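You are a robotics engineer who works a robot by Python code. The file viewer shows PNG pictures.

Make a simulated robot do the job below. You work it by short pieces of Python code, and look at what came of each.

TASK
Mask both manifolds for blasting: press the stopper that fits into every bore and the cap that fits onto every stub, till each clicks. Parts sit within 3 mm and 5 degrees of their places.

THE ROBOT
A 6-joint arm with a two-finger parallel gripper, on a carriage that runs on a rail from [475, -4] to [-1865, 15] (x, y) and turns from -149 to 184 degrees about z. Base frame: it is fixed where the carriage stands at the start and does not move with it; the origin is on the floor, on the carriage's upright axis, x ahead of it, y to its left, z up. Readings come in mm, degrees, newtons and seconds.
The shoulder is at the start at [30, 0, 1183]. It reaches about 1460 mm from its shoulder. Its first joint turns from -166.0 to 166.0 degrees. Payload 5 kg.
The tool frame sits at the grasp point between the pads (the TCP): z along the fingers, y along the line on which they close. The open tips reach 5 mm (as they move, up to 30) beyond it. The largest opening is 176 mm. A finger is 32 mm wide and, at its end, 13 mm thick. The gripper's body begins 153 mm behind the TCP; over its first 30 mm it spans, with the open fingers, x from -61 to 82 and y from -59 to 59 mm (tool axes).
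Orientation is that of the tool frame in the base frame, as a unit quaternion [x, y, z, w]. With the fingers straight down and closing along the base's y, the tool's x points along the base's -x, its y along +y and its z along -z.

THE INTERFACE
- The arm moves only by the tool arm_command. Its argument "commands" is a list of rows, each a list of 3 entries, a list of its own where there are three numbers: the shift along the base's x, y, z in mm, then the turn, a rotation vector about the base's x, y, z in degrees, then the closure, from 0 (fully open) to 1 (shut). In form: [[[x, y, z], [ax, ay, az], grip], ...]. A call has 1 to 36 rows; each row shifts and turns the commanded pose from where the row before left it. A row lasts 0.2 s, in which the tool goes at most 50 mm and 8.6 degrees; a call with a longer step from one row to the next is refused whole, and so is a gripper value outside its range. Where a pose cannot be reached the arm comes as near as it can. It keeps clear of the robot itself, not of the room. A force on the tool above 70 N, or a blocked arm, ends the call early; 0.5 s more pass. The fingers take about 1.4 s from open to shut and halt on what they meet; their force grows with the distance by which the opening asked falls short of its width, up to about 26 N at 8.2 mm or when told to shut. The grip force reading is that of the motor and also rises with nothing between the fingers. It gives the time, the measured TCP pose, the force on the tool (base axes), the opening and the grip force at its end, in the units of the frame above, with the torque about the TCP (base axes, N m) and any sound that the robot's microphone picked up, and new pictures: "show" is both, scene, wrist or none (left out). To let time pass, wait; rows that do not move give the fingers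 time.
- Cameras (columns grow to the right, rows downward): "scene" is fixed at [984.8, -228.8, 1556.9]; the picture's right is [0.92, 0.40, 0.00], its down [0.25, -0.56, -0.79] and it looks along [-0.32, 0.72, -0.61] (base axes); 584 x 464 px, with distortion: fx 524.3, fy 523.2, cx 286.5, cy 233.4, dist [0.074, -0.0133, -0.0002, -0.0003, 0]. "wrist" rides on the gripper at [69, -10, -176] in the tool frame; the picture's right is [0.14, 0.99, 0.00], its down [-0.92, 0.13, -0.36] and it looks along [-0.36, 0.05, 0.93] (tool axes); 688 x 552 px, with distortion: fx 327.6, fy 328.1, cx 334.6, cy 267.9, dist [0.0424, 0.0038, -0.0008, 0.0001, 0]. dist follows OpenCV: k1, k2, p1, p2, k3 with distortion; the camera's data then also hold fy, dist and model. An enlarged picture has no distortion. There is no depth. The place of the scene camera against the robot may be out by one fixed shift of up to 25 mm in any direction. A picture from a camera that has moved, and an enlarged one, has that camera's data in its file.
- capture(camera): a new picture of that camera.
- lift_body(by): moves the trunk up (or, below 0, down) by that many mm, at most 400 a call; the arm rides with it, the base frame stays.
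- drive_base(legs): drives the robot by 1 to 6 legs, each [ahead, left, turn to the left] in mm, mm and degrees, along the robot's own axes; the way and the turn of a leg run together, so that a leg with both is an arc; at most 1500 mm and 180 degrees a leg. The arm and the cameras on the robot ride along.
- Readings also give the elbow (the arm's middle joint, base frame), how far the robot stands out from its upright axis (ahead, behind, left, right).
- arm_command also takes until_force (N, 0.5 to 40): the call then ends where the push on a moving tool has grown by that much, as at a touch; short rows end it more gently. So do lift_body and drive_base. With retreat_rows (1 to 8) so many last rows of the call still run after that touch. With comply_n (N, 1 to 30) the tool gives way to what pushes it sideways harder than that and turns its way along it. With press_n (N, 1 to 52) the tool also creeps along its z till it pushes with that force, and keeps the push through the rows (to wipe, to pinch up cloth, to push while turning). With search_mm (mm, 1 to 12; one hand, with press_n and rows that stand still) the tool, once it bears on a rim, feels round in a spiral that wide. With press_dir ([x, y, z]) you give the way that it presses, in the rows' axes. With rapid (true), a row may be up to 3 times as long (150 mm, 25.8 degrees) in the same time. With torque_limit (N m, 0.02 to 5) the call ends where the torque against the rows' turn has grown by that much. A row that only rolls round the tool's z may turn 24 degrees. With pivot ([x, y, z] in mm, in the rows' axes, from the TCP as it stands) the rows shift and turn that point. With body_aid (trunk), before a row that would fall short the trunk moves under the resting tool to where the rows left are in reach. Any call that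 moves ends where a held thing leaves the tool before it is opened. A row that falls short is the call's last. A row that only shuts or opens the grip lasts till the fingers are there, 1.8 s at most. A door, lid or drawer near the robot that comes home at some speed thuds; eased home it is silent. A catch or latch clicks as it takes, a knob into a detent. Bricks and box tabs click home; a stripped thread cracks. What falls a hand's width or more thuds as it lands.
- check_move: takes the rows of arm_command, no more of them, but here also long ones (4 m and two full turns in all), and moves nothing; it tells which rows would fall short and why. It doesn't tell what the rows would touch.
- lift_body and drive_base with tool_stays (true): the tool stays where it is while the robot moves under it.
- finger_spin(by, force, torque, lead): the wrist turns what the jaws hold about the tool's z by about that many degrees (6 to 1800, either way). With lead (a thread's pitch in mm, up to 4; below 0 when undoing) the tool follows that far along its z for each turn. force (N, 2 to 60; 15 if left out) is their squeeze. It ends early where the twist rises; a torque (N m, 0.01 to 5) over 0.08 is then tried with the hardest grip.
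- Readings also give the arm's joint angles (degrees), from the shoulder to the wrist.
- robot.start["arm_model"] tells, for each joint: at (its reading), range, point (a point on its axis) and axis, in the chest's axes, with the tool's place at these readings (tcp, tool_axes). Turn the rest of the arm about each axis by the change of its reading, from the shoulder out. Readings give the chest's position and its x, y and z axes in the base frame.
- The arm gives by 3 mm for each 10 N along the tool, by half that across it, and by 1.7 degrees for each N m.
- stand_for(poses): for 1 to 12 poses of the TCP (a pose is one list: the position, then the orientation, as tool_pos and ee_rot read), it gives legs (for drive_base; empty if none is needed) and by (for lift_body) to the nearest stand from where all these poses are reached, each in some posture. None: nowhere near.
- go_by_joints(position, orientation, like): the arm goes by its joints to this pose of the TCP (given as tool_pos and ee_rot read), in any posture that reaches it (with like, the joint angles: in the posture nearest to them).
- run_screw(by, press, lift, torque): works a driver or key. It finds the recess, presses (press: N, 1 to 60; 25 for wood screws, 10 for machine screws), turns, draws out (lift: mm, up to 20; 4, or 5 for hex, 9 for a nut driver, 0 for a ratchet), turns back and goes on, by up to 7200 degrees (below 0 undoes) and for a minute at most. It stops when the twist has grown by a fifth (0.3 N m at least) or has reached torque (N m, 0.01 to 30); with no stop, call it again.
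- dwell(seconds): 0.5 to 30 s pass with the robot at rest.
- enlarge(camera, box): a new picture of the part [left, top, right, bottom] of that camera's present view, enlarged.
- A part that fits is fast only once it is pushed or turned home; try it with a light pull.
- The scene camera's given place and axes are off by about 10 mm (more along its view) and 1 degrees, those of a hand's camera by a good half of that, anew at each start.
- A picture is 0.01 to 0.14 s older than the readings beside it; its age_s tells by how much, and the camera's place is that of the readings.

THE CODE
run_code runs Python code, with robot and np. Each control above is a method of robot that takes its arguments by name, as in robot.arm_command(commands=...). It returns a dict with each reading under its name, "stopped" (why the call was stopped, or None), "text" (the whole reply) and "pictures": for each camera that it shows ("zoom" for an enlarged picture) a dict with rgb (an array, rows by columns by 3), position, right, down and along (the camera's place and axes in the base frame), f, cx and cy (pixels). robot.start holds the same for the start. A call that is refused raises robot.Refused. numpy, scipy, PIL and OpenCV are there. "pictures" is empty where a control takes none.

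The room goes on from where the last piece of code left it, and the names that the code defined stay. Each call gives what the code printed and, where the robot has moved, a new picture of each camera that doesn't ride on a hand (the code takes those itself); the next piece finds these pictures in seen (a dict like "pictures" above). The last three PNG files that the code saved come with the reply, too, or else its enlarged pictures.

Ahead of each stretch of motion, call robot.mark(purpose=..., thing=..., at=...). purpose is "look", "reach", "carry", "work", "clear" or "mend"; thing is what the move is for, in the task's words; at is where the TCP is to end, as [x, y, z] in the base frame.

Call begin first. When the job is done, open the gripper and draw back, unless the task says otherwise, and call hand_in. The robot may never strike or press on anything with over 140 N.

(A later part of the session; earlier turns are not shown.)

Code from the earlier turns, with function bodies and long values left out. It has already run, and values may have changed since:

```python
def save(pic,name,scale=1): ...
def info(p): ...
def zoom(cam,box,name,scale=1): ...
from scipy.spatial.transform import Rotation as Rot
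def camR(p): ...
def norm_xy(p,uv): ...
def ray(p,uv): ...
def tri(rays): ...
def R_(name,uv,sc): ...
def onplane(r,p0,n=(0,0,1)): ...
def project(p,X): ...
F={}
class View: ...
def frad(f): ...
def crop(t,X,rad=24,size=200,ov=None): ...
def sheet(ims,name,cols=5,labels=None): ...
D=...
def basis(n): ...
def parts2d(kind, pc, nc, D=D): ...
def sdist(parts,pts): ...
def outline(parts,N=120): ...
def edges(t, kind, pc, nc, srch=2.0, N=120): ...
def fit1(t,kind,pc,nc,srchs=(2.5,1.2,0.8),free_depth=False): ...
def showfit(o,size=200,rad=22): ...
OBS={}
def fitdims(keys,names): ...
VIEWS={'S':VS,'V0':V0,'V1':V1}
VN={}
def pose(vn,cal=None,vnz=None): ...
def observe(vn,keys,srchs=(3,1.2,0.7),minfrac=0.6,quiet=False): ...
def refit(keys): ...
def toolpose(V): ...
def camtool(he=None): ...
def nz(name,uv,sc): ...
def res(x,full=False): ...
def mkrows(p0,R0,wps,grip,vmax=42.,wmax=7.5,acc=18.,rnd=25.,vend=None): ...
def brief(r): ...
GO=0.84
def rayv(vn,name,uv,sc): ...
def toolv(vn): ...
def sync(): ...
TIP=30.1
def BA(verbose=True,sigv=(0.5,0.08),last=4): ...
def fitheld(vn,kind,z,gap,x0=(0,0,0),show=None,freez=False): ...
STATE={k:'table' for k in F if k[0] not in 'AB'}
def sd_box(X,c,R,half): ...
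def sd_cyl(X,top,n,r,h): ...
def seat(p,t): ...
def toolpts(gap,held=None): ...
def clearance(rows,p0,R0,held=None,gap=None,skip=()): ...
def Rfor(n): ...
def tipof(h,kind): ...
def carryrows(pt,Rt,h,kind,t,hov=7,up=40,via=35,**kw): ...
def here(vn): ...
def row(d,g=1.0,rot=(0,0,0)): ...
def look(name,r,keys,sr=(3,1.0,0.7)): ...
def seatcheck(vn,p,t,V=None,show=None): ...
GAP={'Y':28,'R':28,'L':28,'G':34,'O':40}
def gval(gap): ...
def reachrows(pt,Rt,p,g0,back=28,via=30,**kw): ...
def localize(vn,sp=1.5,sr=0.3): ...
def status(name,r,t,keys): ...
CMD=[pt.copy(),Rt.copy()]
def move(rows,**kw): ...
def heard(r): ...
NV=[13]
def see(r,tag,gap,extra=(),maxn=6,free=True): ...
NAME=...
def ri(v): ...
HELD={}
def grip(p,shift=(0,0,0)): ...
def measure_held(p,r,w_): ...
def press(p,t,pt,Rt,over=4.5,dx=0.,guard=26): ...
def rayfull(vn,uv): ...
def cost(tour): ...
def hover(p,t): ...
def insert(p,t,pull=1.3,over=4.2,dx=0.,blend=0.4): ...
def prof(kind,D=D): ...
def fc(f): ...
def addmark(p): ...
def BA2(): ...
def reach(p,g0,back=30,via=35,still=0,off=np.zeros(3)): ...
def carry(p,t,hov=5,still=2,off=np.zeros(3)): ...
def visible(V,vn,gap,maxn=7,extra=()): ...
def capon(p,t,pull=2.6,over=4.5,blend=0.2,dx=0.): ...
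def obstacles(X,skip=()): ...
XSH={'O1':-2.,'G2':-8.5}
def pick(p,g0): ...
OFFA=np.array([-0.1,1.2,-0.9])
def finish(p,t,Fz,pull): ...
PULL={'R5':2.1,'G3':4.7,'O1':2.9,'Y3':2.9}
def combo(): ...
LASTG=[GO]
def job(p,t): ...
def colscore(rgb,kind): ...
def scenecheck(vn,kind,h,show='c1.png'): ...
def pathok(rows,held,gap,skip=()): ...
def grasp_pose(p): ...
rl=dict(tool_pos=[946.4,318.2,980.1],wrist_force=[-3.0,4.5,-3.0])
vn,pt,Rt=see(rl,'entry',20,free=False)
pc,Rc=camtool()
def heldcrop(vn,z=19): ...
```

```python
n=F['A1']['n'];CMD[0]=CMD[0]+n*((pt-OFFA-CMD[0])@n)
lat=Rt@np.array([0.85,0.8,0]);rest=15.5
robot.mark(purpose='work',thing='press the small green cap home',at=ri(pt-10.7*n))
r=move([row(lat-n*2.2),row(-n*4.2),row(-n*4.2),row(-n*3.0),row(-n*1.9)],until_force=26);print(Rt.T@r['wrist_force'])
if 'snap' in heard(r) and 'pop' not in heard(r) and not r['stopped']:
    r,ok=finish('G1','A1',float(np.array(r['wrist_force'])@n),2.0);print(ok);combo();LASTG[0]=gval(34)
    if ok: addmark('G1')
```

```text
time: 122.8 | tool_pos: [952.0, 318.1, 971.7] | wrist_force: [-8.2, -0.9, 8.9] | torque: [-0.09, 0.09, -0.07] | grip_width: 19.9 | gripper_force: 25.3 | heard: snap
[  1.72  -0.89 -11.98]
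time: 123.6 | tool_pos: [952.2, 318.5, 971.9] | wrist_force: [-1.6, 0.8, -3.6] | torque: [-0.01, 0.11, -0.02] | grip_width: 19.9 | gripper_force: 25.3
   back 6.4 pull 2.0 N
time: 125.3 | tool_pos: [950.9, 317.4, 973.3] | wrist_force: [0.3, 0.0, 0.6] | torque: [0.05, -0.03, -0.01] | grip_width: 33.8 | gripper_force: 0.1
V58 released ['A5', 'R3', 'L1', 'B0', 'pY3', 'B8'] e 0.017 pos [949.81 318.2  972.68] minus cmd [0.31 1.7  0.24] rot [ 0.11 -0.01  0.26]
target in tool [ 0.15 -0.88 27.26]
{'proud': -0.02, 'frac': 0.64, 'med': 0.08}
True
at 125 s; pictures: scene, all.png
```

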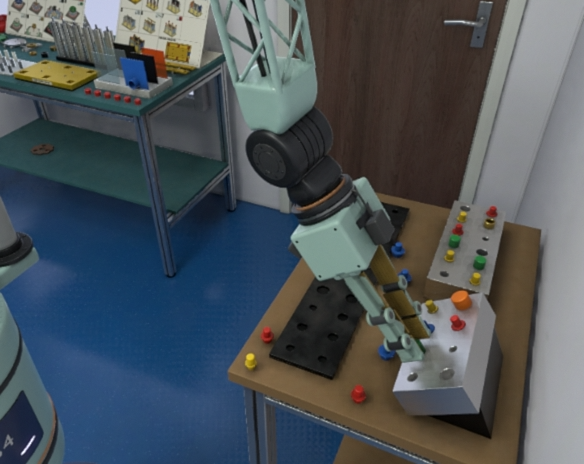

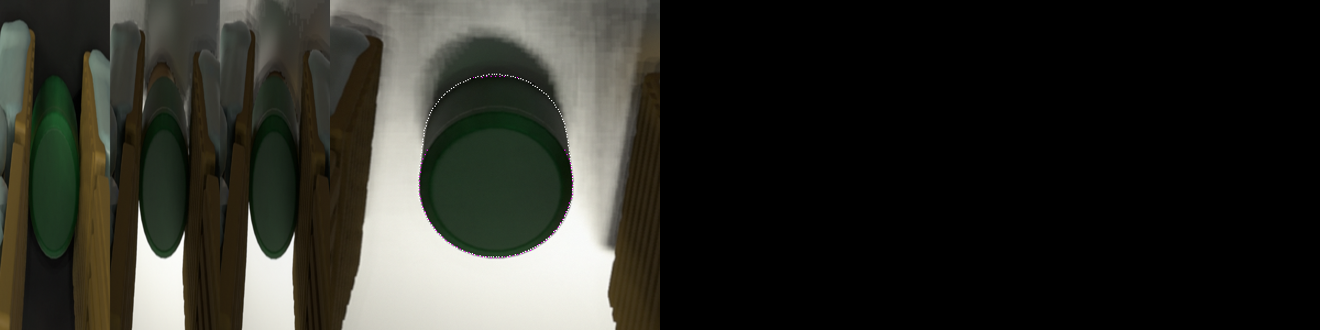

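```python
OFFA=np.array([-0.1,1.3,-0.4])
job('L1','A4')
```

```text
reach L1 9 rows, add 10 (2.2, 3.7, 'L1', 11.0)
time: 128.4 | tool_pos: [920.2, 342.8, 927.1] | wrist_force: [0.3, 0.4, 0.7] | torque: [-0.03, 0.0, -0.02] | grip_width: 27.8 | gripper_force: 0.1
V59 grasp ['B0', 'R3', 'L2', 'L1'] e 0.017 pos [920.53 342.74 926.54] minus cmd [1.2  0.81 1.36] rot [0.19 0.17 0.01]
piece in tool [-0.45 -0.58 20.12] seen
time: 129.2 | tool_pos: [920.3, 342.9, 926.6] | wrist_force: [0.3, -0.1, 0.4] | mean force: [0.01, -0.04, 0.1] | torque: [0.01, 0.01, 0.0] | grip_width: 12.7 | gripper_force: 25.3
V60 gripped ['B0', 'R3', 'L2'] e 0.009 pos [920.6  342.83 926.51] minus cmd [1.27 0.9  1.34] rot [ 0.23  0.08 -0.02]
piece was at [-0.36 -0.68 20.09] fit (array([-0.66, -0.58, 20.09]), np.float64(0.91), 64, np.float64(0.016))
carry L1 A4 9 rows, up 75 (1.9, 13.9, 'G1', 4.0)
time: 132.4 | tool_pos: [985.0, 270.4, 1015.4] | wrist_force: [0.7, 0.3, 0.4] | mean force: [0.27, 0.57, -0.04] | torque: [0.0, -0.01, -0.01] | grip_width: 12.7 | gripper_force: 25.6
V61 hover ['A0', 'pG1', 'pL4', 'pY3', 'pR4', 'pO1', 'pY2'] e 0.060 pos [ 984.27  269.93 1013.68] minus cmd [0.44 1.73 0.08] rot [-0.09  0.31  0.01]
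target in tool [ 0.07 -0.66 53.83] tip [-0.36 -0.3  48.74]
scene {'dx': np.float64(0.08299750797007555), 'dz': np.float64(-0.0746278447575458), 'N': 87, 'med': np.float64(0.029597506679159082)}
wrist (array([-1.68, -0.58, 20.09]), np.float64(3.47), 65, np.float64(0.024))
press L1 A4 lat [-0.13 -0.19 -0.09] gap 5.1 total 21.4
time: 134.1 | tool_pos: [994.0, 270.3, 1000.1] | wrist_force: [-6.8, 0.2, 5.1] | torque: [0.15, -0.05, 0.12] | grip_width: 12.7 | gripper_force: 25.8 | heard: snap
   F tool [ 2.7   0.14 -8.06]
time: 134.9 | tool_pos: [994.0, 270.2, 1000.1] | wrist_force: [-0.4, 0.7, -3.8] | torque: [0.04, 0.09, 0.04] | grip_width: 12.7 | gripper_force: 25.3
   back 5.0 pull 2.9 N
time: 135.9 | tool_pos: [993.7, 269.4, 1002.1] | wrist_force: [-0.6, -0.2, 0.6] | torque: [0.0, 0.01, -0.02] | grip_width: 28.1 | gripper_force: 0.0
V62 released ['A0', 'pG1', 'pL4', 'pY3', 'pR4', 'pO1'] e 0.049 pos [ 992.61  269.05 1000.74] minus cmd [-0.06  1.14  0.09] rot [0.13 0.31 0.15]
target in tool [-0.41 -0.07 38.44]
{'proud': -0.63, 'frac': 0.99, 'med': 0.07}
OK L1 A4
at 136 s; pictures: scene, all.png
```

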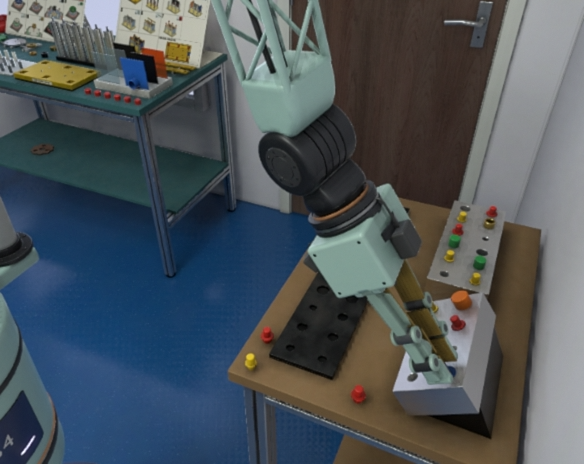

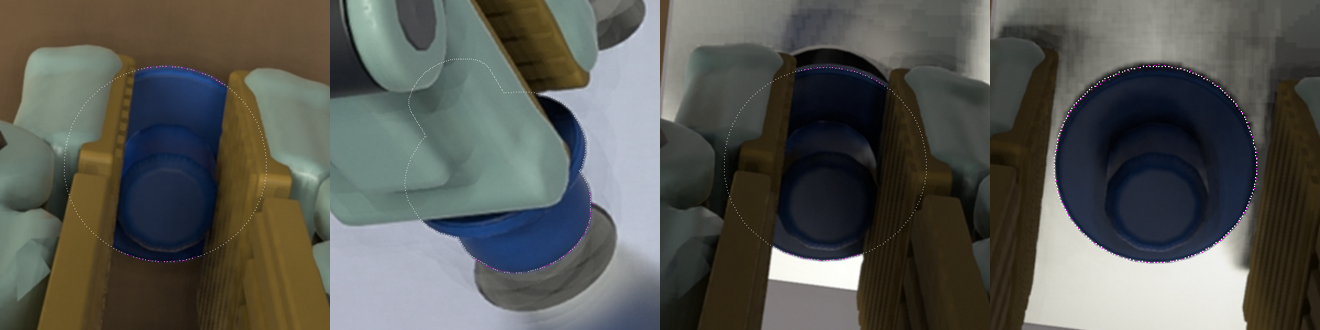

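```python
def job(p,t):
    g0=float(LASTG[0]);h=pick(p,g0)
    if h is not None and h['N']>70 and h['med']<0.07 and p[0]!='L' and (abs(h['tilt']+0.8)>3.0): combo();raise RuntimeError('tilted in fingers?')
    hover(p,t);sc=HELD['sc']
    if sc and sc['N']>30 and (abs(sc['dx'])>0.9 or abs(sc['dz'])>1.6): combo();raise RuntimeError('scene check')
    lag=(HELD['pt']-CMD[0]-HELD['off'])@F[t]['n']
    pl=2.1 if t[0]=='A' else float(np.clip(1.9+0.8*lag,1.4,3.3))
    r,ok=capon(p,t,pull=pl,over=5.1) if p[0] in 'GO' else insert(p,t,pull=pl,over=5.1)
    LASTG[0]=gval(GAP[p[0]]);combo();print('OK' if ok else 'NOT OK',p,t)
    if ok: addmark(p)
    return ok
job('R3','A0')
```

```text
reach R3 8 rows, add 0 (3.2, 4.7, 'R3', 10.2)
time: 138.9 | tool_pos: [901.7, 246.3, 926.1] | wrist_force: [-0.2, -0.6, 0.7] | torque: [-0.02, -0.04, 0.01] | grip_width: 27.5 | gripper_force: 0.0
few features ['A0', 'R3'] ['A0', 'R3']
V63 grasp ['A0', 'R3'] e 0.005 pos [902.68 245.83 924.47] minus cmd [ 0.62  1.22 -0.6 ] rot [-0.09  0.07  0.17]
piece in tool [-1.   -0.89 18.16] seen
time: 139.7 | tool_pos: [902.0, 246.3, 926.3] | wrist_force: [-1.0, -0.3, -0.3] | mean force: [-0.29, 0.3, 0.2] | torque: [0.0, 0.01, -0.02] | grip_width: 12.8 | gripper_force: 25.6
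few features ['pY3'] ['pY3']
V64 gripped ['pY3'] e 0.001 pos [902.27 245.77 925.81] minus cmd [0.21 1.16 0.74] rot [-0.09  0.06  0.19]
piece was at [-1.41 -0.83 19.5 ] fit (array([-1.33, -0.28, 19.5 ]), np.float64(-1.36), 100, np.float64(0.046))
carry R3 A0 8 rows, up 35 (2.9, -0.1, 'table', 0.0)
time: 143.2 | tool_pos: [941.7, 270.2, 985.0] | wrist_force: [0.7, -0.2, -0.1] | mean force: [-0.17, -0.32, -0.26] | torque: [0.0, -0.02, -0.01] | grip_width: 12.8 | gripper_force: 25.6
V65 hover ['B0', 'pL4', 'pY3', 'pO1', 'pY2', 'pG2'] e 0.084 pos [941.34 270.76 984.15] minus cmd [0.61 2.09 1.42] rot [-0.18  0.42  0.23]
target in tool [-0.18 -1.07 54.24] tip [-1.41 -0.3  48.15]
scene {'dx': np.float64(0.549509355106738), 'dz': np.float64(-0.5842941718438183), 'N': 76, 'med': np.float64(0.04534622690952053)}
wrist (array([-1.19, -0.78, 19.5 ]), np.float64(-2.6), 105, np.float64(0.141))
press R3 A0 lat [-0.51 -0.46 -0.35] gap 6.1 total 22.8
time: 144.8 | tool_pos: [952.3, 270.3, 969.9] | wrist_force: [-5.1, -0.7, 11.5] | torque: [-0.02, -0.11, -0.03] | grip_width: 12.8 | gripper_force: 26.0 | heard: snap
   F tool [ -2.31  -0.8  -12.36]
time: 145.5 | tool_pos: [952.4, 270.4, 970.0] | wrist_force: [4.9, -1.4, -1.0] | torque: [-0.05, 0.02, -0.08] | grip_width: 12.8 | gripper_force: 25.4
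   back 6.7 pull 3.6 N
time: 147.6 | tool_pos: [950.9, 270.1, 969.4] | wrist_force: [-0.6, 0.9, 0.2] | torque: [0.02, 0.01, -0.02] | grip_width: 27.8 | gripper_force: 0.1
V66 released ['pL4', 'pL1', 'pY3', 'pO1', 'pY2', 'pG2'] e 0.084 pos [949.71 269.56 969.35] minus cmd [ 0.67  1.45 -0.41] rot [-0.14  0.29  0.32]
target in tool [-1.6  -0.04 37.3 ]
{'proud': 0.01, 'frac': 0.97, 'med': 0.11}
OK R3 A0
at 148 s; pictures: scene, all.png
```

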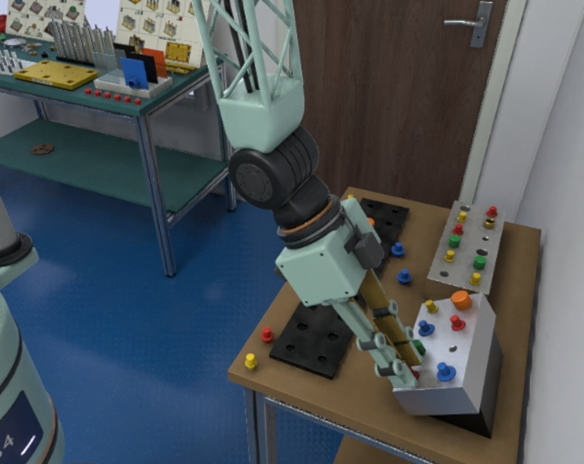

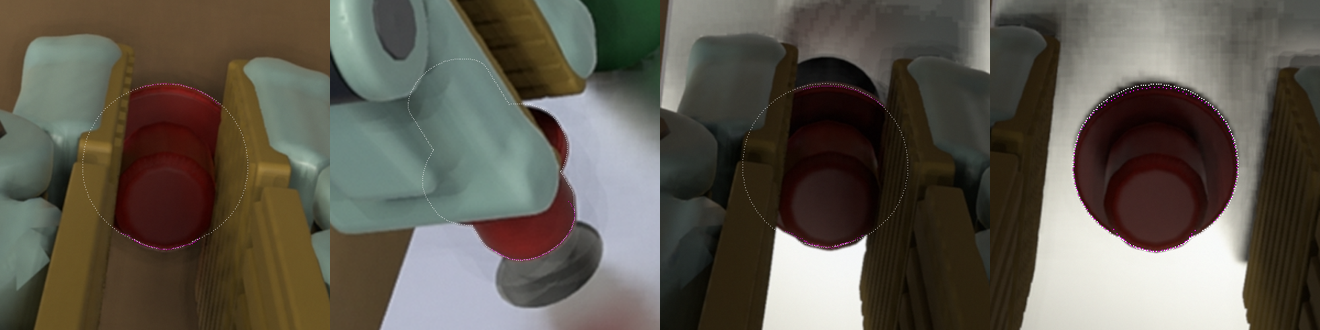

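```python
OFFB=np.array([1.4,0.6,0.4])
job('Y1','A5')
```

```text
reach Y1 9 rows, add 0 (4.1, 5.6, 'R3', 0.0)
time: 150.9 | tool_pos: [730.0, 235.7, 926.1] | wrist_force: [1.1, -0.4, -0.3] | torque: [0.05, -0.04, -0.04] | grip_width: 27.8 | gripper_force: 0.0
few features ['Y1'] ['Y1']
V67 grasp ['Y1'] e 0.000 pos [729.9  235.71 926.26] minus cmd [1.08 2.66 1.24] rot [ 0.14  0.04 -0.08]
piece in tool [-0.33 -2.11 19.89] seen
time: 151.7 | tool_pos: [729.1, 235.0, 926.1] | wrist_force: [0.0, -0.1, -0.1] | torque: [0.01, 0.02, 0.01] | grip_width: 12.6 | gripper_force: 25.6
few features [] []
Traceback (most recent call last):
  File "code36", line 11, in measure_held
    vn,pt,Rt=see(r,'gripped',w_)
             ~~~^^^^^^^^^^^^^^^^
  File "code35", line 33, in see
    pt,Rt,e=localize(vn)
            ~~~~~~~~^^^^
  File "code29", line 9, in localize
    r=least_squares(res,np.zeros(6));VN[vn]=r.x
  File "code29", line 6, in res
    p,R=pose(vn,None,{vn:x});c=(X-p)@R
                                ~^~
ValueError: operands could not be broadcast together with shapes (0,) (3,)
at 152 s; pictures: scene, 765_zoom.png
```

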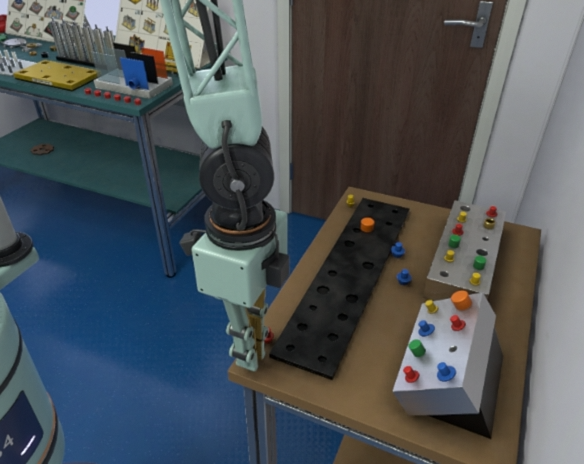

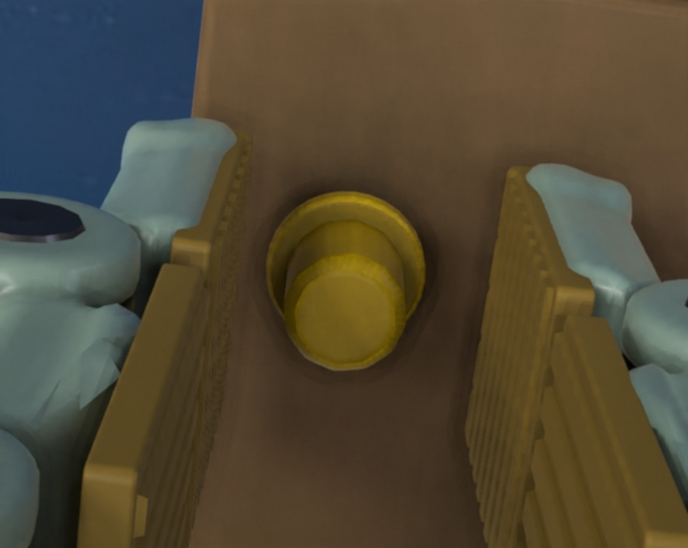

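```python
_loc=localize
def localize(vn,sp=1.5,sr=0.3):
    if not any(k[0]==vn and k[1] in F for k in OBS): VN[vn]=np.zeros(6);return toolv(vn)+(0.,)
    return _loc(vn,sp,sr)
vn='V%d'%NV[0];pt,Rt,_=localize(vn);c=Rt.T@(F['Y1']['pos']-pt);print(vn,c,STATE['Y1'])
h=fitheld(vn,'Y',19.8,12.6,(-0.3,0,0),'c1.png');print(h['P'],h['tilt'],h['N'],h['med'])
HELD.update(p='Y1',w=12.6,P=np.array([h['P'][0]-0.25,-0.3,19.8]),n=np.array([0,0,-1.]),fit=h,vn=vn)
hover('Y1','A5');combo()
```

```text
V68 [-0.3  -0.11 19.25] held
[-0.26 -0.4  19.8 ] -1.1487063767463257 100 0.03611887673768297
carry Y1 A5 10 rows, up 35 (3.1, 0.1, 'table', 0.0)
time: 154.8 | tool_pos: [985.5, 318.7, 1013.3] | wrist_force: [-0.3, -0.6, 0.2] | mean force: [0.36, -0.04, -0.22] | torque: [-0.02, 0.05, 0.02] | grip_width: 12.6 | gripper_force: 25.4
V69 hover ['B0', 'pG1', 'pR3', 'pL4', 'pY3', 'pO1', 'pY2'] e 0.056 pos [ 983.77  317.59 1012.87] minus cmd [-0.61  1.43 -0.36] rot [ 0.14 -0.03 -0.11]
target in tool [-0.88 -0.48 53.77] tip [-0.51 -0.3  48.45]
scene {'dx': np.float64(0.08792512108988465), 'dz': np.float64(-0.08674644825879896), 'N': 67, 'med': np.float64(0.05452502718303629)}
wrist (array([ 0.22, -0.38, 19.8 ]), np.float64(-4.8), 105, np.float64(0.039))
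at 155 s; pictures: scene, all.png
```

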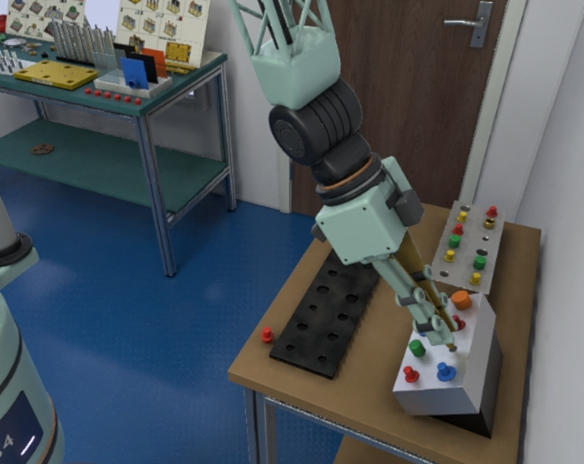

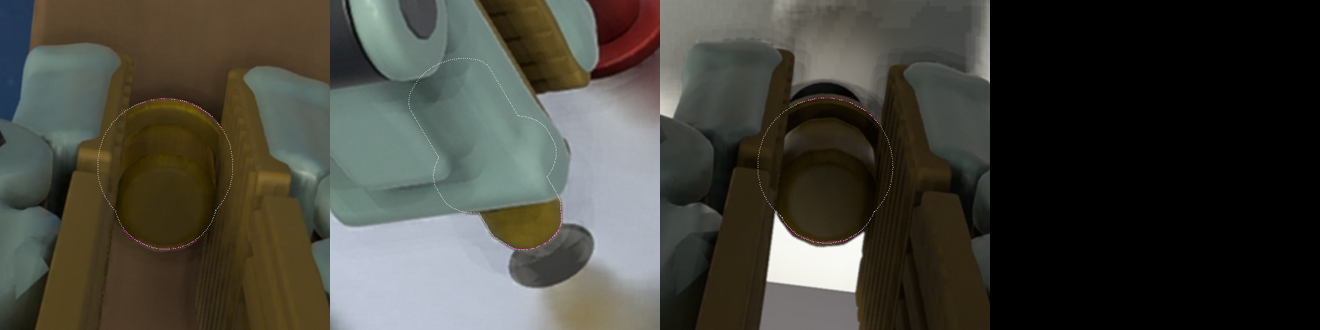

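```python
def measure_held(p,r,w_):
    vn,pt,Rt=see(r,'gripped',w_);ng=sum(k[0]==vn for k in OBS)
    c=Rt.T@(F[p]['pos']-pt);h=fitheld(vn,p[0],c[2],w_,(c[0],0,0),'c1.png')
    print('piece was at',c,'fit',None if h is None else (h['P'],round(h['tilt'],2),h['N'],round(h['med'],3)))
    x=c[0]
    if h is not None and h['N']>70 and p[0]!='L':
        xf=h['P'][0]-(0.25 if p[0] in 'YR' else 0);x=xf if ng<3 else (x+xf)/2
    HELD.update(p=p,w=w_,P=np.array([x,-0.35,c[2]]),n=np.array([0,0,-1.]),fit=h,vn=vn)
    return h
r,ok=insert('Y1','A5',pull=2.1,over=5.1);print(ok);combo();LASTG[0]=GO
if ok:
    addmark('Y1');job('R1','B0')
```

```text
press Y1 A5 lat [ 0.18 -0.12  0.12] gap 5.3 total 22.0
time: 156.4 | tool_pos: [995.5, 318.7, 999.2] | wrist_force: [-10.0, -3.3, 11.2] | torque: [0.14, -0.3, 0.12] | grip_width: 12.6 | gripper_force: 25.1 | heard: snap
   F tool [  1.76  -3.39 -14.89]
time: 157.5 | tool_pos: [993.6, 317.1, 1003.1] | wrist_force: [-0.1, -1.7, 0.1] | torque: [-0.01, -0.01, -0.03] | grip_width: 12.6 | gripper_force: 26.0 | heard: pop
   back 7.6 pull -0.1 N
POPPED
False
at 157 s; pictures: scene
```

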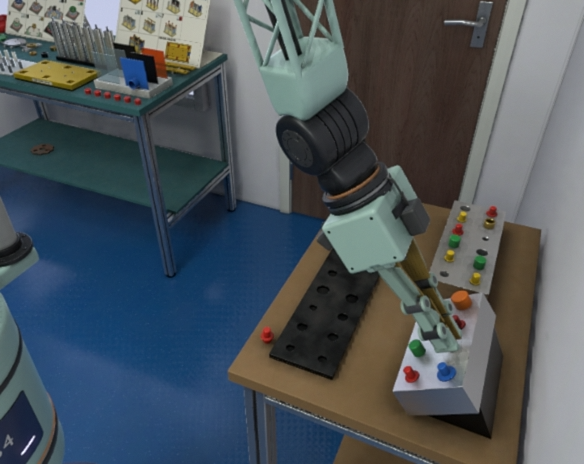

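```python
n=F['A5']['n']
robot.mark(purpose='mend',thing='lift the freed yellow stopper clear of its bore',at=ri(CMD[0]+12*n))
r=move([row(3*n),row(5.5*n),row(3.5*n),row([0,0,0]),row([0,0,0])])
vn,pt,Rt=see(r,'hover',12.6,maxn=7)
print('target in tool',Rt.T@(F['A5']['pos']-pt),'tip',tipof(HELD,'Y'))
sc=scenecheck(vn,'Y',HELD,'c2.png');print(sc)
h=fitheld(vn,'Y',19.8,12.6,(-0.3,0,0),'c3.png');print(h['P'],h['tilt'],h['N'],h['med'])
HELD.update(hv=vn,pt=pt,Rt=Rt,sc=sc);combo()
```

```text
time: 158.6 | tool_pos: [987.1, 319.3, 1011.8] | wrist_force: [-0.5, -0.7, -1.2] | mean force: [-0.13, -0.01, 0.08] | torque: [0.0, -0.01, -0.01] | grip_width: 12.6 | gripper_force: 25.3
V70 hover ['B0', 'pG1', 'pR3', 'pL4', 'pY3', 'pO1', 'pY2'] e 0.053 pos [ 985.64  318.18 1010.68] minus cmd [-0.3   2.16 -0.71] rot [0.15 0.15 0.14]
target in tool [-0.77 -1.22 50.9 ] tip [-0.51 -0.3  48.45]
{'dx': np.float64(0.19340454226517345), 'dz': np.float64(0.04784374159416351), 'N': 67, 'med': np.float64(0.03380123742815107)}
[ 0.16 -0.4  19.8 ] -4.442678533750489 105 0.03371980035865027
at 159 s; pictures: scene, all.png
```

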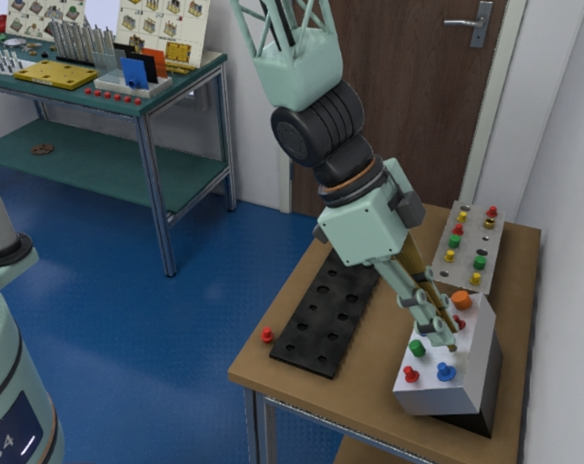

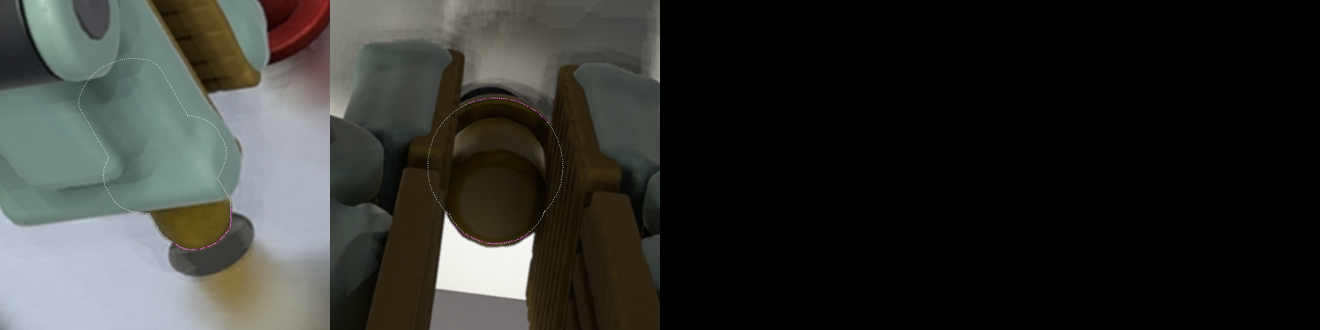

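```python
OVER=[5.1]
def finish(p,t,Fz,pull):
    n=F[t]['n'];g1=gval(GAP[p[0]])
    back=min(Fz*0.37+pull,OVER[0]+pull-1.0)
    robot.mark(purpose='work',thing='check the '+NAME[p[0]]+' with a light pull',at=ri(CMD[0]+n*Fz*0.33))
    r2=move([row(n*back*0.6),row(n*back*0.3),row(n*back*0.1)]);pl=-np.array(r2['wrist_force'])@n;print('   back %.1f pull %.1f N'%(back,pl))
    PULL[p]=round(float(pl),1)
    if 'pop' in heard(r2): print('POPPED');return r2,False
    robot.mark(purpose='clear',thing=NAME[p[0]],at=ri(CMD[0]))
    r3=move([row(-n*0.1,g1),row(n*0.2,g1),row(n*0.4,g1)]);STATE[p]=t
    vn,pt,Rt=see(r3,'released',GAP[p[0]])
    print('target in tool',Rt.T@(F[t]['pos']-pt))
    s_=seatcheck(vn,p,t,show='c4.png');print(s_ and {k:v for k,v in s_.items() if k!='im'})
    return r3,'pop' not in heard(r3)
OVER[0]=5.0
r,ok=insert('Y1','A5',pull=2.0,over=5.0,blend=0.2);print(ok);combo();LASTG[0]=GO
if ok: addmark('Y1')
```

```text
press Y1 A5 lat [ 0.15 -0.74  0.11] gap 2.5 total 19.0
time: 160.2 | tool_pos: [994.2, 317.9, 1000.4] | wrist_force: [-9.4, -2.0, 12.0] | torque: [0.06, -0.05, 0.02] | grip_width: 12.6 | gripper_force: 25.5 | heard: snap
   F tool [  0.87  -2.04 -15.21]
time: 161.3 | tool_pos: [994.6, 318.3, 1002.2] | wrist_force: [1.1, 1.0, 0.2] | torque: [-0.07, 0.03, -0.05] | grip_width: 12.6 | gripper_force: 25.8 | heard: pop
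   back 6.0 pull 0.5 N
POPPED
False
at 161 s; pictures: scene
```

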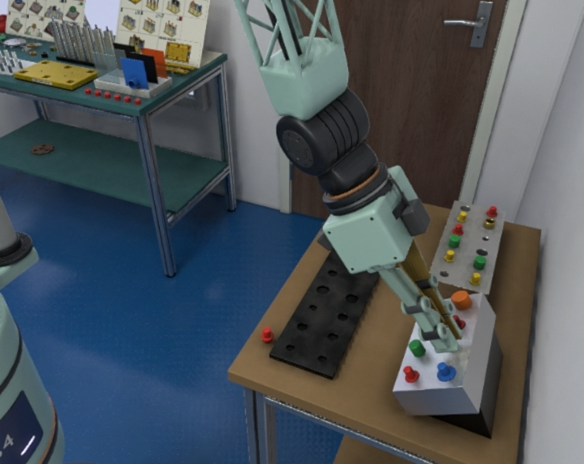

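```python
robot.mark(purpose='mend',thing='lift the freed yellow stopper clear of its bore',at=ri(CMD[0]+13.5*n))
r=move([row(3.5*n),row(6*n),row(4*n),row([0,0,0]),row([0,0,0])])
vn,pt,Rt=see(r,'hover',12.6,maxn=7)
print('target in tool',Rt.T@(F['A5']['pos']-pt),'tip',tipof(HELD,'Y'),'rot vs bore',Rot.from_matrix(Rt@Rfor(n).T).as_rotvec(degrees=True),r['joint angles'])
sc=scenecheck(vn,'Y',HELD,'c2.png');print(sc)
h=fitheld(vn,'Y',19.8,12.6,(-0.3,0,0),'c3.png');print(h['P'],h['tilt'],h['N'],h['med'])
HELD.update(hv=vn,pt=pt,Rt=Rt,sc=sc);combo()
for k in('hS',):
    for t in [t for t in F if F[t]['kind']==k]:
        rs=[]
        for (v,kk),o in OBS.items():
            if kk==t and v not in('S',) and o['frac']>0.95:
                c=(F[t]['pos']-pose(v)[0])@pose(v)[1];pc_=o['pc']*c[2]/o['pc'][2]
                rs.append(D['rhS']+np.median(sdist(parts2d(k,pc_,o['nc']),o['pts']))*c[2])
        print(t,'radius',np.round(np.median(rs),2),len(rs))
```

```text
time: 162.3 | tool_pos: [986.9, 317.8, 1012.8] | wrist_force: [0.1, -0.2, 0.1] | mean force: [-0.8, -0.08, 0.36] | torque: [-0.02, 0.02, -0.01] | grip_width: 12.6 | gripper_force: 25.5
V71 hover ['B0', 'pG1', 'pR3', 'pL4', 'pY3', 'pO1', 'pY2'] e 0.051 pos [ 985.91  317.18 1011.74] minus cmd [ 0.08  1.9  -0.13] rot [0.12 0.16 0.14]
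target in tool [ 0.05 -0.2  51.62] tip [-0.51 -0.3  48.45] rot vs bore [0.12 0.16 0.14] [-35.4, 30.8, 0.0, 130.7, -119.5, 22.1, 151.0]
{'dx': np.float64(0.4912654585462624), 'dz': np.float64(0.08132503148174673), 'N': 67, 'med': np.float64(0.031905625487833766)}
[ 0.18 -0.39 19.8 ] -4.180186090253536 105 0.04163153137138313
A3 radius 6.57 13
A5 radius 6.57 9
B1 radius 6.56 15
B4 radius 6.54 2
B6 radius 6.54 11
B9 radius 6.52 8
at 162 s; pictures: scene, all.png
```

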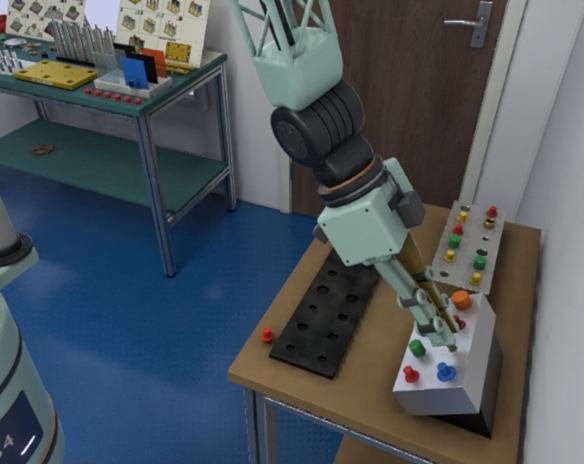

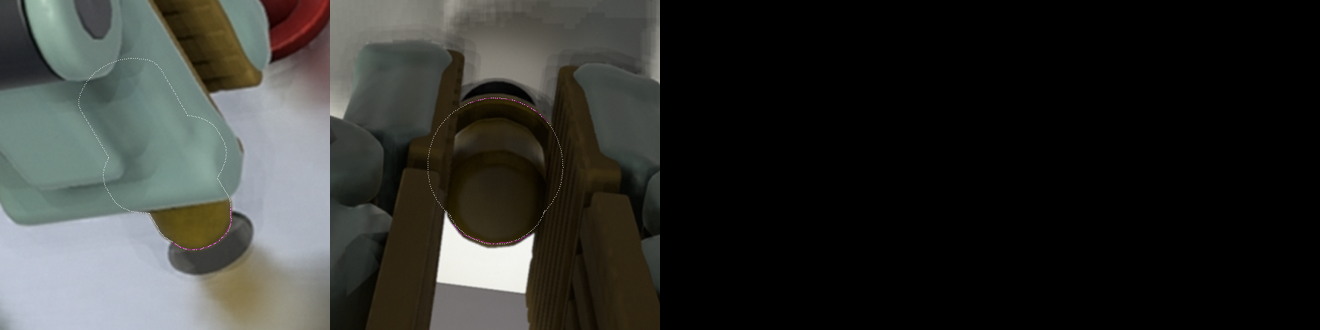

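```python
r=press('Y1','A5',pt,Rt,over=5.5,dx=0.35)
if 'snap' in heard(r) and 'pop' not in heard(r) and not r['stopped']:
    robot.mark(purpose='clear',thing=NAME['Y'],at=ri(CMD[0]+6*n))
    r3=move([row(n*2.0,GO),row(n*2.5,GO),row(n*1.7,GO)]);STATE['Y1']='A5';PULL['Y1']=None
    vn,pt,Rt=see(r3,'released',28);print('target in tool',Rt.T@(F['A5']['pos']-pt))
    s_=seatcheck(vn,'Y1','A5',show='c4.png');print(s_ and {k:v for k,v in s_.items() if k!='im'})
    if 'pop' not in heard(r3): addmark('Y1')
```

```text
press Y1 A5 lat [-0.17  0.11 -0.12] gap 3.2 total 20.3
time: 163.9 | tool_pos: [995.2, 317.6, 1000.3] | wrist_force: [-8.0, 0.3, 14.6] | torque: [-0.19, 0.2, -0.15] | grip_width: 12.6 | gripper_force: 25.7 | heard: snap
   F tool [ -1.76   0.24 -16.56]
time: 164.9 | tool_pos: [994.8, 317.6, 1001.1] | wrist_force: [-0.6, 0.0, -0.2] | torque: [-0.01, -0.02, 0.03] | grip_width: 27.5 | gripper_force: 0.2
V72 released ['B0', 'pG1', 'pR3', 'pL4', 'pY3', 'pO1'] e 0.049 pos [994.12 317.26 999.93] minus cmd [ 0.41  1.96 -0.3 ] rot [-0.03  0.28  0.04]
target in tool [-0.03 -0.21 37.24]
{'proud': -0.65, 'frac': 0.85, 'med': 0.19}
at 165 s; pictures: scene, c4.png
```

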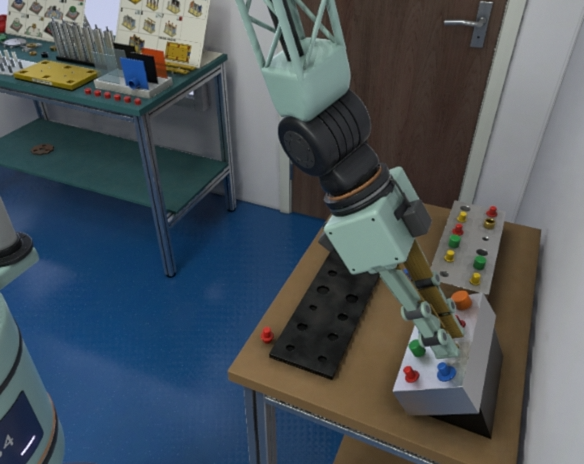

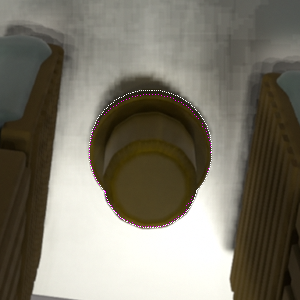

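```python
def job(p,t):
    g0=float(LASTG[0]);h=pick(p,g0)
    if h is not None and h['N']>70 and h['med']<0.07 and p[0]!='L' and (abs(h['tilt']+0.8)>3.0): combo();raise RuntimeError('tilted in fingers?')
    hover(p,t);sc=HELD['sc']
    if sc and sc['N']>30 and (abs(sc['dx'])>0.9 or abs(sc['dz'])>1.6): combo();raise RuntimeError('scene check')
    lag=(HELD['pt']-CMD[0]-HELD['off'])@F[t]['n']
    pl=float(np.clip(2.1+0.8*lag,1.5,3.4));OVER[0]=5.4
    r,ok=capon(p,t,pull=pl,over=5.1) if p[0] in 'GO' else insert(p,t,pull=pl,over=5.1)
    LASTG[0]=gval(GAP[p[0]]);combo();print('OK' if ok else 'NOT OK',p,t)
    if ok: addmark(p)
    return ok
job('R1','B0')
```

```text
reach R1 10 rows, add 0 (3.2, 4.7, 'R1', 12.0)
time: 167.8 | tool_pos: [729.7, 294.6, 926.8] | wrist_force: [0.4, 0.1, 0.1] | torque: [0.08, -0.04, 0.01] | grip_width: 27.5 | gripper_force: 0.1
few features ['R1'] ['R1']
V73 grasp ['R1'] e 0.000 pos [729.81 295.16 927.71] minus cmd [1.34 1.16 2.69] rot [-0.03 -0.07 -0.06]
piece in tool [-0.04 -0.55 21.35] seen
time: 168.5 | tool_pos: [729.0, 295.2, 926.4] | wrist_force: [0.7, -0.4, 0.5] | mean force: [0.08, 0.21, -0.01] | torque: [0.03, 0.01, -0.03] | grip_width: 12.8 | gripper_force: 26.2
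few features [] []
V74 gripped [] e 0.000 pos [730.75 295.67 926.73] minus cmd [2.28 1.68 1.71] rot [ 0.   -0.19 -0.11]
piece was at [ 0.94 -1.08 20.37] fit (array([ 0.11, -0.15, 20.37]), np.float64(-0.75), 98, np.float64(0.043))
carry R1 B0 12 rows, up 35 (3.0, -0.0, 'table', 0.0)
time: 171.4 | tool_pos: [974.5, 526.5, 980.7] | wrist_force: [0.1, -0.2, -0.4] | mean force: [0.38, -0.13, -1.19] | torque: [0.03, 0.0, 0.03] | grip_width: 12.8 | gripper_force: 25.7
V75 hover ['B9', 'B5', 'L2', 'L3', 'pO1', 'pR4', 'pY3'] e 0.041 pos [975.17 525.08 980.29] minus cmd [ 2.89  1.82 -0.81] rot [ 0.28  0.13 -0.07]
target in tool [ 1.23 -1.83 52.8 ] tip [-0.14 -0.35 49.02]
scene {'dx': np.float64(0.21769075059580736), 'dz': np.float64(-1.322478561604882), 'N': 76, 'med': np.float64(0.06824841019242106)}
wrist (array([-0.01, -0.35, 20.37]), np.float64(-0.05), 98, np.float64(0.059))
press R1 B0 lat [-0.78 -0.97  0.  ] gap 3.8 total 20.5
time: 173.1 | tool_pos: [974.7, 525.5, 963.3] | wrist_force: [0.1, -1.2, 7.3] | torque: [-0.05, 0.01, 0.02] | grip_width: 12.8 | gripper_force: 25.3 | heard: snap
   F tool [-0.08 -1.16 -7.31]
time: 173.8 | tool_pos: [974.7, 525.4, 963.3] | wrist_force: [0.2, 0.6, -2.1] | torque: [-0.04, -0.06, 0.01] | grip_width: 12.8 | gripper_force: 24.6
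   back 4.2 pull 2.1 N
time: 175.2 | tool_pos: [973.2, 524.6, 967.3] | wrist_force: [-0.8, 0.4, -0.2] | torque: [0.0, -0.02, -0.02] | grip_width: 27.9 | gripper_force: 0.1
V76 released ['B5', 'L2', 'L3', 'pO1', 'pR4', 'pY3'] e 0.035 pos [974.1  523.8  966.19] minus cmd [2.61 1.52 0.86] rot [ 0.15  0.22 -0.07]
target in tool [ 0.13 -0.4  38.7 ]
{'proud': -0.49, 'frac': 1.0, 'med': 0.1}
OK R1 B0
at 175 s; pictures: scene, all.png
```

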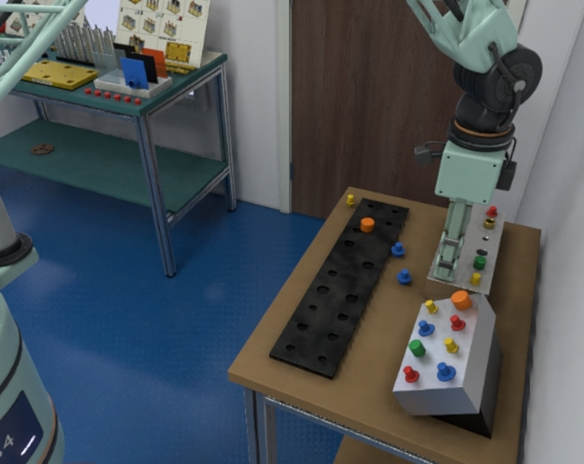

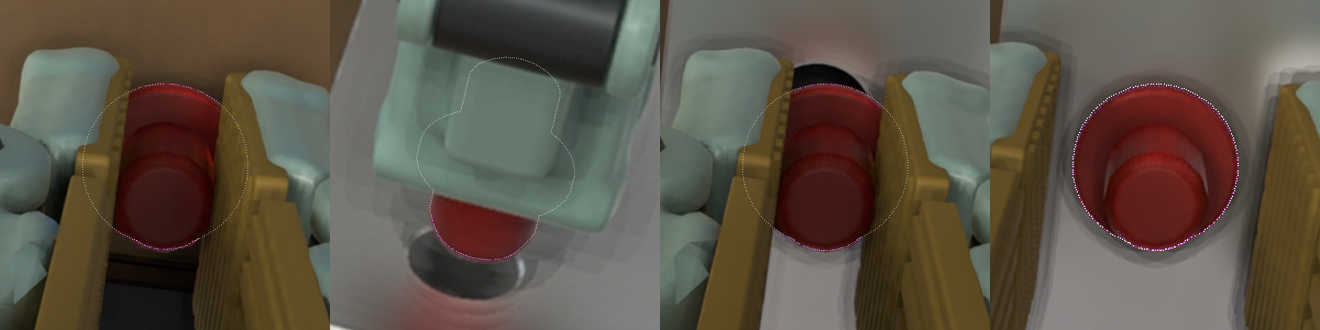

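```python
OFFB=np.array([2.0,1.2,0.5])
job('L2','B8')
```

```text
reach L2 6 rows, add 0 (0.4, 12.4, 'B', 3.8)
time: 176.7 | tool_pos: [903.8, 529.9, 925.1] | wrist_force: [0.0, -0.7, 0.5] | torque: [-0.03, -0.04, 0.01] | grip_width: 27.9 | gripper_force: 0.2
V77 grasp ['O2', 'L3', 'B5', 'L2'] e 0.028 pos [904.54 528.83 925.26] minus cmd [1.58 1.54 0.26] rot [ 0.07  0.17 -0.06]
piece in tool [-0.48 -0.37 18.82] seen
time: 177.5 | tool_pos: [904.0, 530.0, 924.7] | wrist_force: [-0.6, -0.3, -0.5] | mean force: [0.16, -0.16, -0.17] | torque: [0.02, 0.01, 0.0] | grip_width: 12.6 | gripper_force: 25.8
V78 gripped ['O2', 'L3', 'B5', 'pY3', 'pY6'] e 0.019 pos [904.95 529.09 925.04] minus cmd [1.98 1.8  0.04] rot [ 0.13  0.19 -0.07]
piece was at [-0.08 -0.64 18.6 ] fit (array([-0.34, -0.48, 18.6 ]), np.float64(0.81), 64, np.float64(0.019))
carry L2 B8 8 rows, up 75 (2.0, 14.0, 'Y4', 4.8)
time: 179.8 | tool_pos: [1027.2, 614.9, 981.2] | wrist_force: [-0.4, -0.6, -0.2] | mean force: [-0.03, 0.04, -0.44] | torque: [0.0, -0.01, -0.02] | grip_width: 12.6 | gripper_force: 25.6
V79 hover ['B5', 'pG3', 'pY4', 'pR2', 'pR1', 'pY6', 'pY2'] e 0.069 pos [1027.48  613.98  981.2 ] minus cmd [2.87 1.88 1.99] rot [ 0.27  0.04 -0.04]
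target in tool [ 0.75 -1.28 53.73] tip [-0.08 -0.35 47.24]
scene {'dx': np.float64(-0.025356382735088605), 'dz': np.float64(0.4159808188631716), 'N': 86, 'med': np.float64(0.09901092032961806)}
wrist (array([ 0.08, -0.45, 18.6 ]), np.float64(-0.39), 64, np.float64(0.016))
press L2 B8 lat [-0.49 -0.63  0.  ] gap 6.5 total 23.2
time: 181.3 | tool_pos: [1026.0, 613.1, 963.2] | wrist_force: [-1.4, 1.8, 14.3] | torque: [-0.02, 0.05, -0.03] | grip_width: 12.6 | gripper_force: 25.9 | heard: snap
   F tool [  1.41   1.87 -14.29]
time: 182.1 | tool_pos: [1026.0, 613.1, 963.3] | wrist_force: [-0.6, 3.0, -2.7] | torque: [0.1, -0.02, 0.01] | grip_width: 12.6 | gripper_force: 26.3
   back 7.7 pull 2.7 N
time: 183.7 | tool_pos: [1025.6, 612.7, 964.7] | wrist_force: [-0.1, -1.1, -0.1] | torque: [0.0, 0.01, 0.01] | grip_width: 27.5 | gripper_force: 0.1
V80 released ['B5', 'pG3', 'pY4', 'pR2', 'pR1', 'pY6'] e 0.062 pos [1026.59  613.35  963.89] minus cmd [ 2.47  1.87 -0.34] rot [ 0.24  0.38 -0.07]
target in tool [-0.33 -0.55 36.42]
{'proud': -0.54, 'frac': 1.0, 'med': 0.06}
OK L2 B8
at 184 s; pictures: scene, all.png
```

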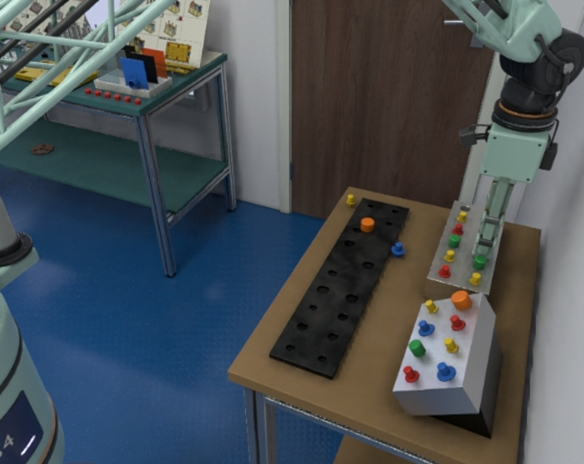

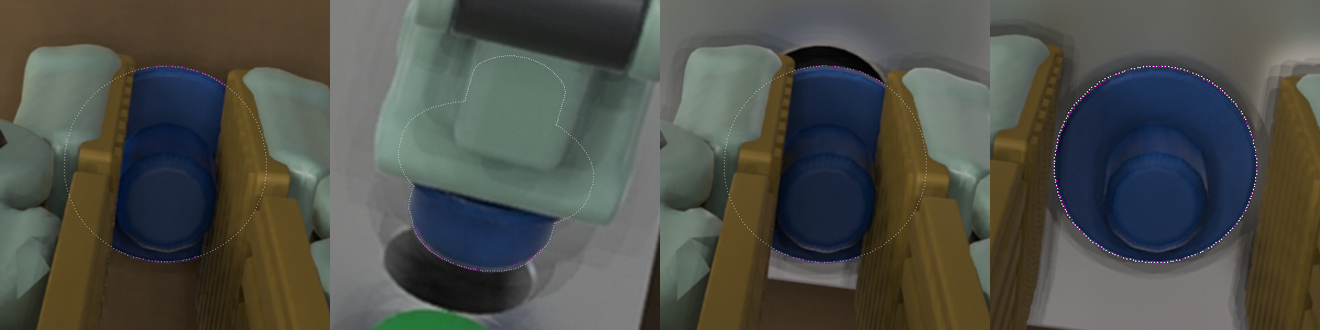

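```python
OFFB=np.array([2.3,1.6,0.5])
job('L3','B5')
```

```text
reach L3 8 rows, add 20 (2.2, 3.7, 'L3', 10.0)
time: 185.8 | tool_pos: [873.0, 603.6, 924.9] | wrist_force: [0.3, 0.3, 0.0] | torque: [0.03, -0.06, 0.0] | grip_width: 27.5 | gripper_force: 0.1
V81 grasp ['O2', 'pG3', 'L3'] e 0.024 pos [874.69 602.3  924.43] minus cmd [ 2.02  1.1  -0.54] rot [ 0.07  0.54 -0.04]
piece in tool [-0.46  0.48 18.02] seen
time: 186.5 | tool_pos: [873.0, 603.6, 924.9] | wrist_force: [-0.1, -0.3, 0.0] | mean force: [0.14, -0.09, -0.21] | torque: [0.02, 0.02, 0.03] | grip_width: 13.0 | gripper_force: 26.0
few features ['O2'] ['O2']
V82 gripped ['O2'] e 0.001 pos [873.89 602.03 925.41] minus cmd [1.21 0.83 0.44] rot [-0.01  0.14 -0.07]
piece was at [-1.13  0.77 19.  ] fit (array([-1.26, -0.2 , 19.  ]), np.float64(-0.7), 63, np.float64(0.025))
carry L3 B5 8 rows, up 45 (1.8, 13.8, 'Y6', 6.0)
time: 188.9 | tool_pos: [975.6, 748.5, 979.7] | wrist_force: [0.3, 0.2, 0.5] | mean force: [0.01, 0.46, -0.62] | torque: [-0.01, 0.05, 0.0] | grip_width: 13.0 | gripper_force: 25.7
V83 hover ['B9', 'pR2', 'pG3', 'pY4', 'pL2', 'pG2'] e 0.070 pos [975.17 747.68 980.63] minus cmd [2.61 0.59 1.03] rot [ 0.13  0.21 -0.13]
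target in tool [-1.01  0.54 53.18] tip [-1.13 -0.35 47.65]
scene {'dx': np.float64(-0.27421175820455734), 'dz': np.float64(-0.5304663181223487), 'N': 84, 'med': np.float64(0.06814843144869992)}
wrist (array([-0.83, -0.23, 19.  ]), np.float64(-1.8), 63, np.float64(0.019))
press L3 B5 lat [-0.01  0.5   0.  ] gap 5.5 total 22.2
time: 190.5 | tool_pos: [974.1, 748.5, 962.8] | wrist_force: [-1.2, -0.5, 10.8] | torque: [-0.03, 0.06, 0.04] | grip_width: 13.0 | gripper_force: 25.9 | heard: snap
   F tool [  1.24  -0.48 -10.8 ]
time: 191.2 | tool_pos: [974.2, 748.6, 962.8] | wrist_force: [-2.8, -0.8, -2.7] | torque: [0.0, 0.03, 0.0] | grip_width: 13.0 | gripper_force: 25.3
   back 6.5 pull 2.7 N
time: 192.8 | tool_pos: [974.5, 750.2, 964.8] | wrist_force: [0.1, 0.5, -0.6] | torque: [-0.01, 0.0, 0.0] | grip_width: 27.3 | gripper_force: 0.0
V84 released ['pR2', 'pG3', 'pR5', 'pY4', 'pL2', 'pG2'] e 0.075 pos [974.86 748.8  964.05] minus cmd [ 2.32  1.22 -0.34] rot [ 0.12  0.27 -0.1 ]
target in tool [-1.3  -0.54 36.61]
{'proud': 0.27, 'frac': 1.0, 'med': 0.07}
OK L3 B5
at 193 s; pictures: scene, all.png
```

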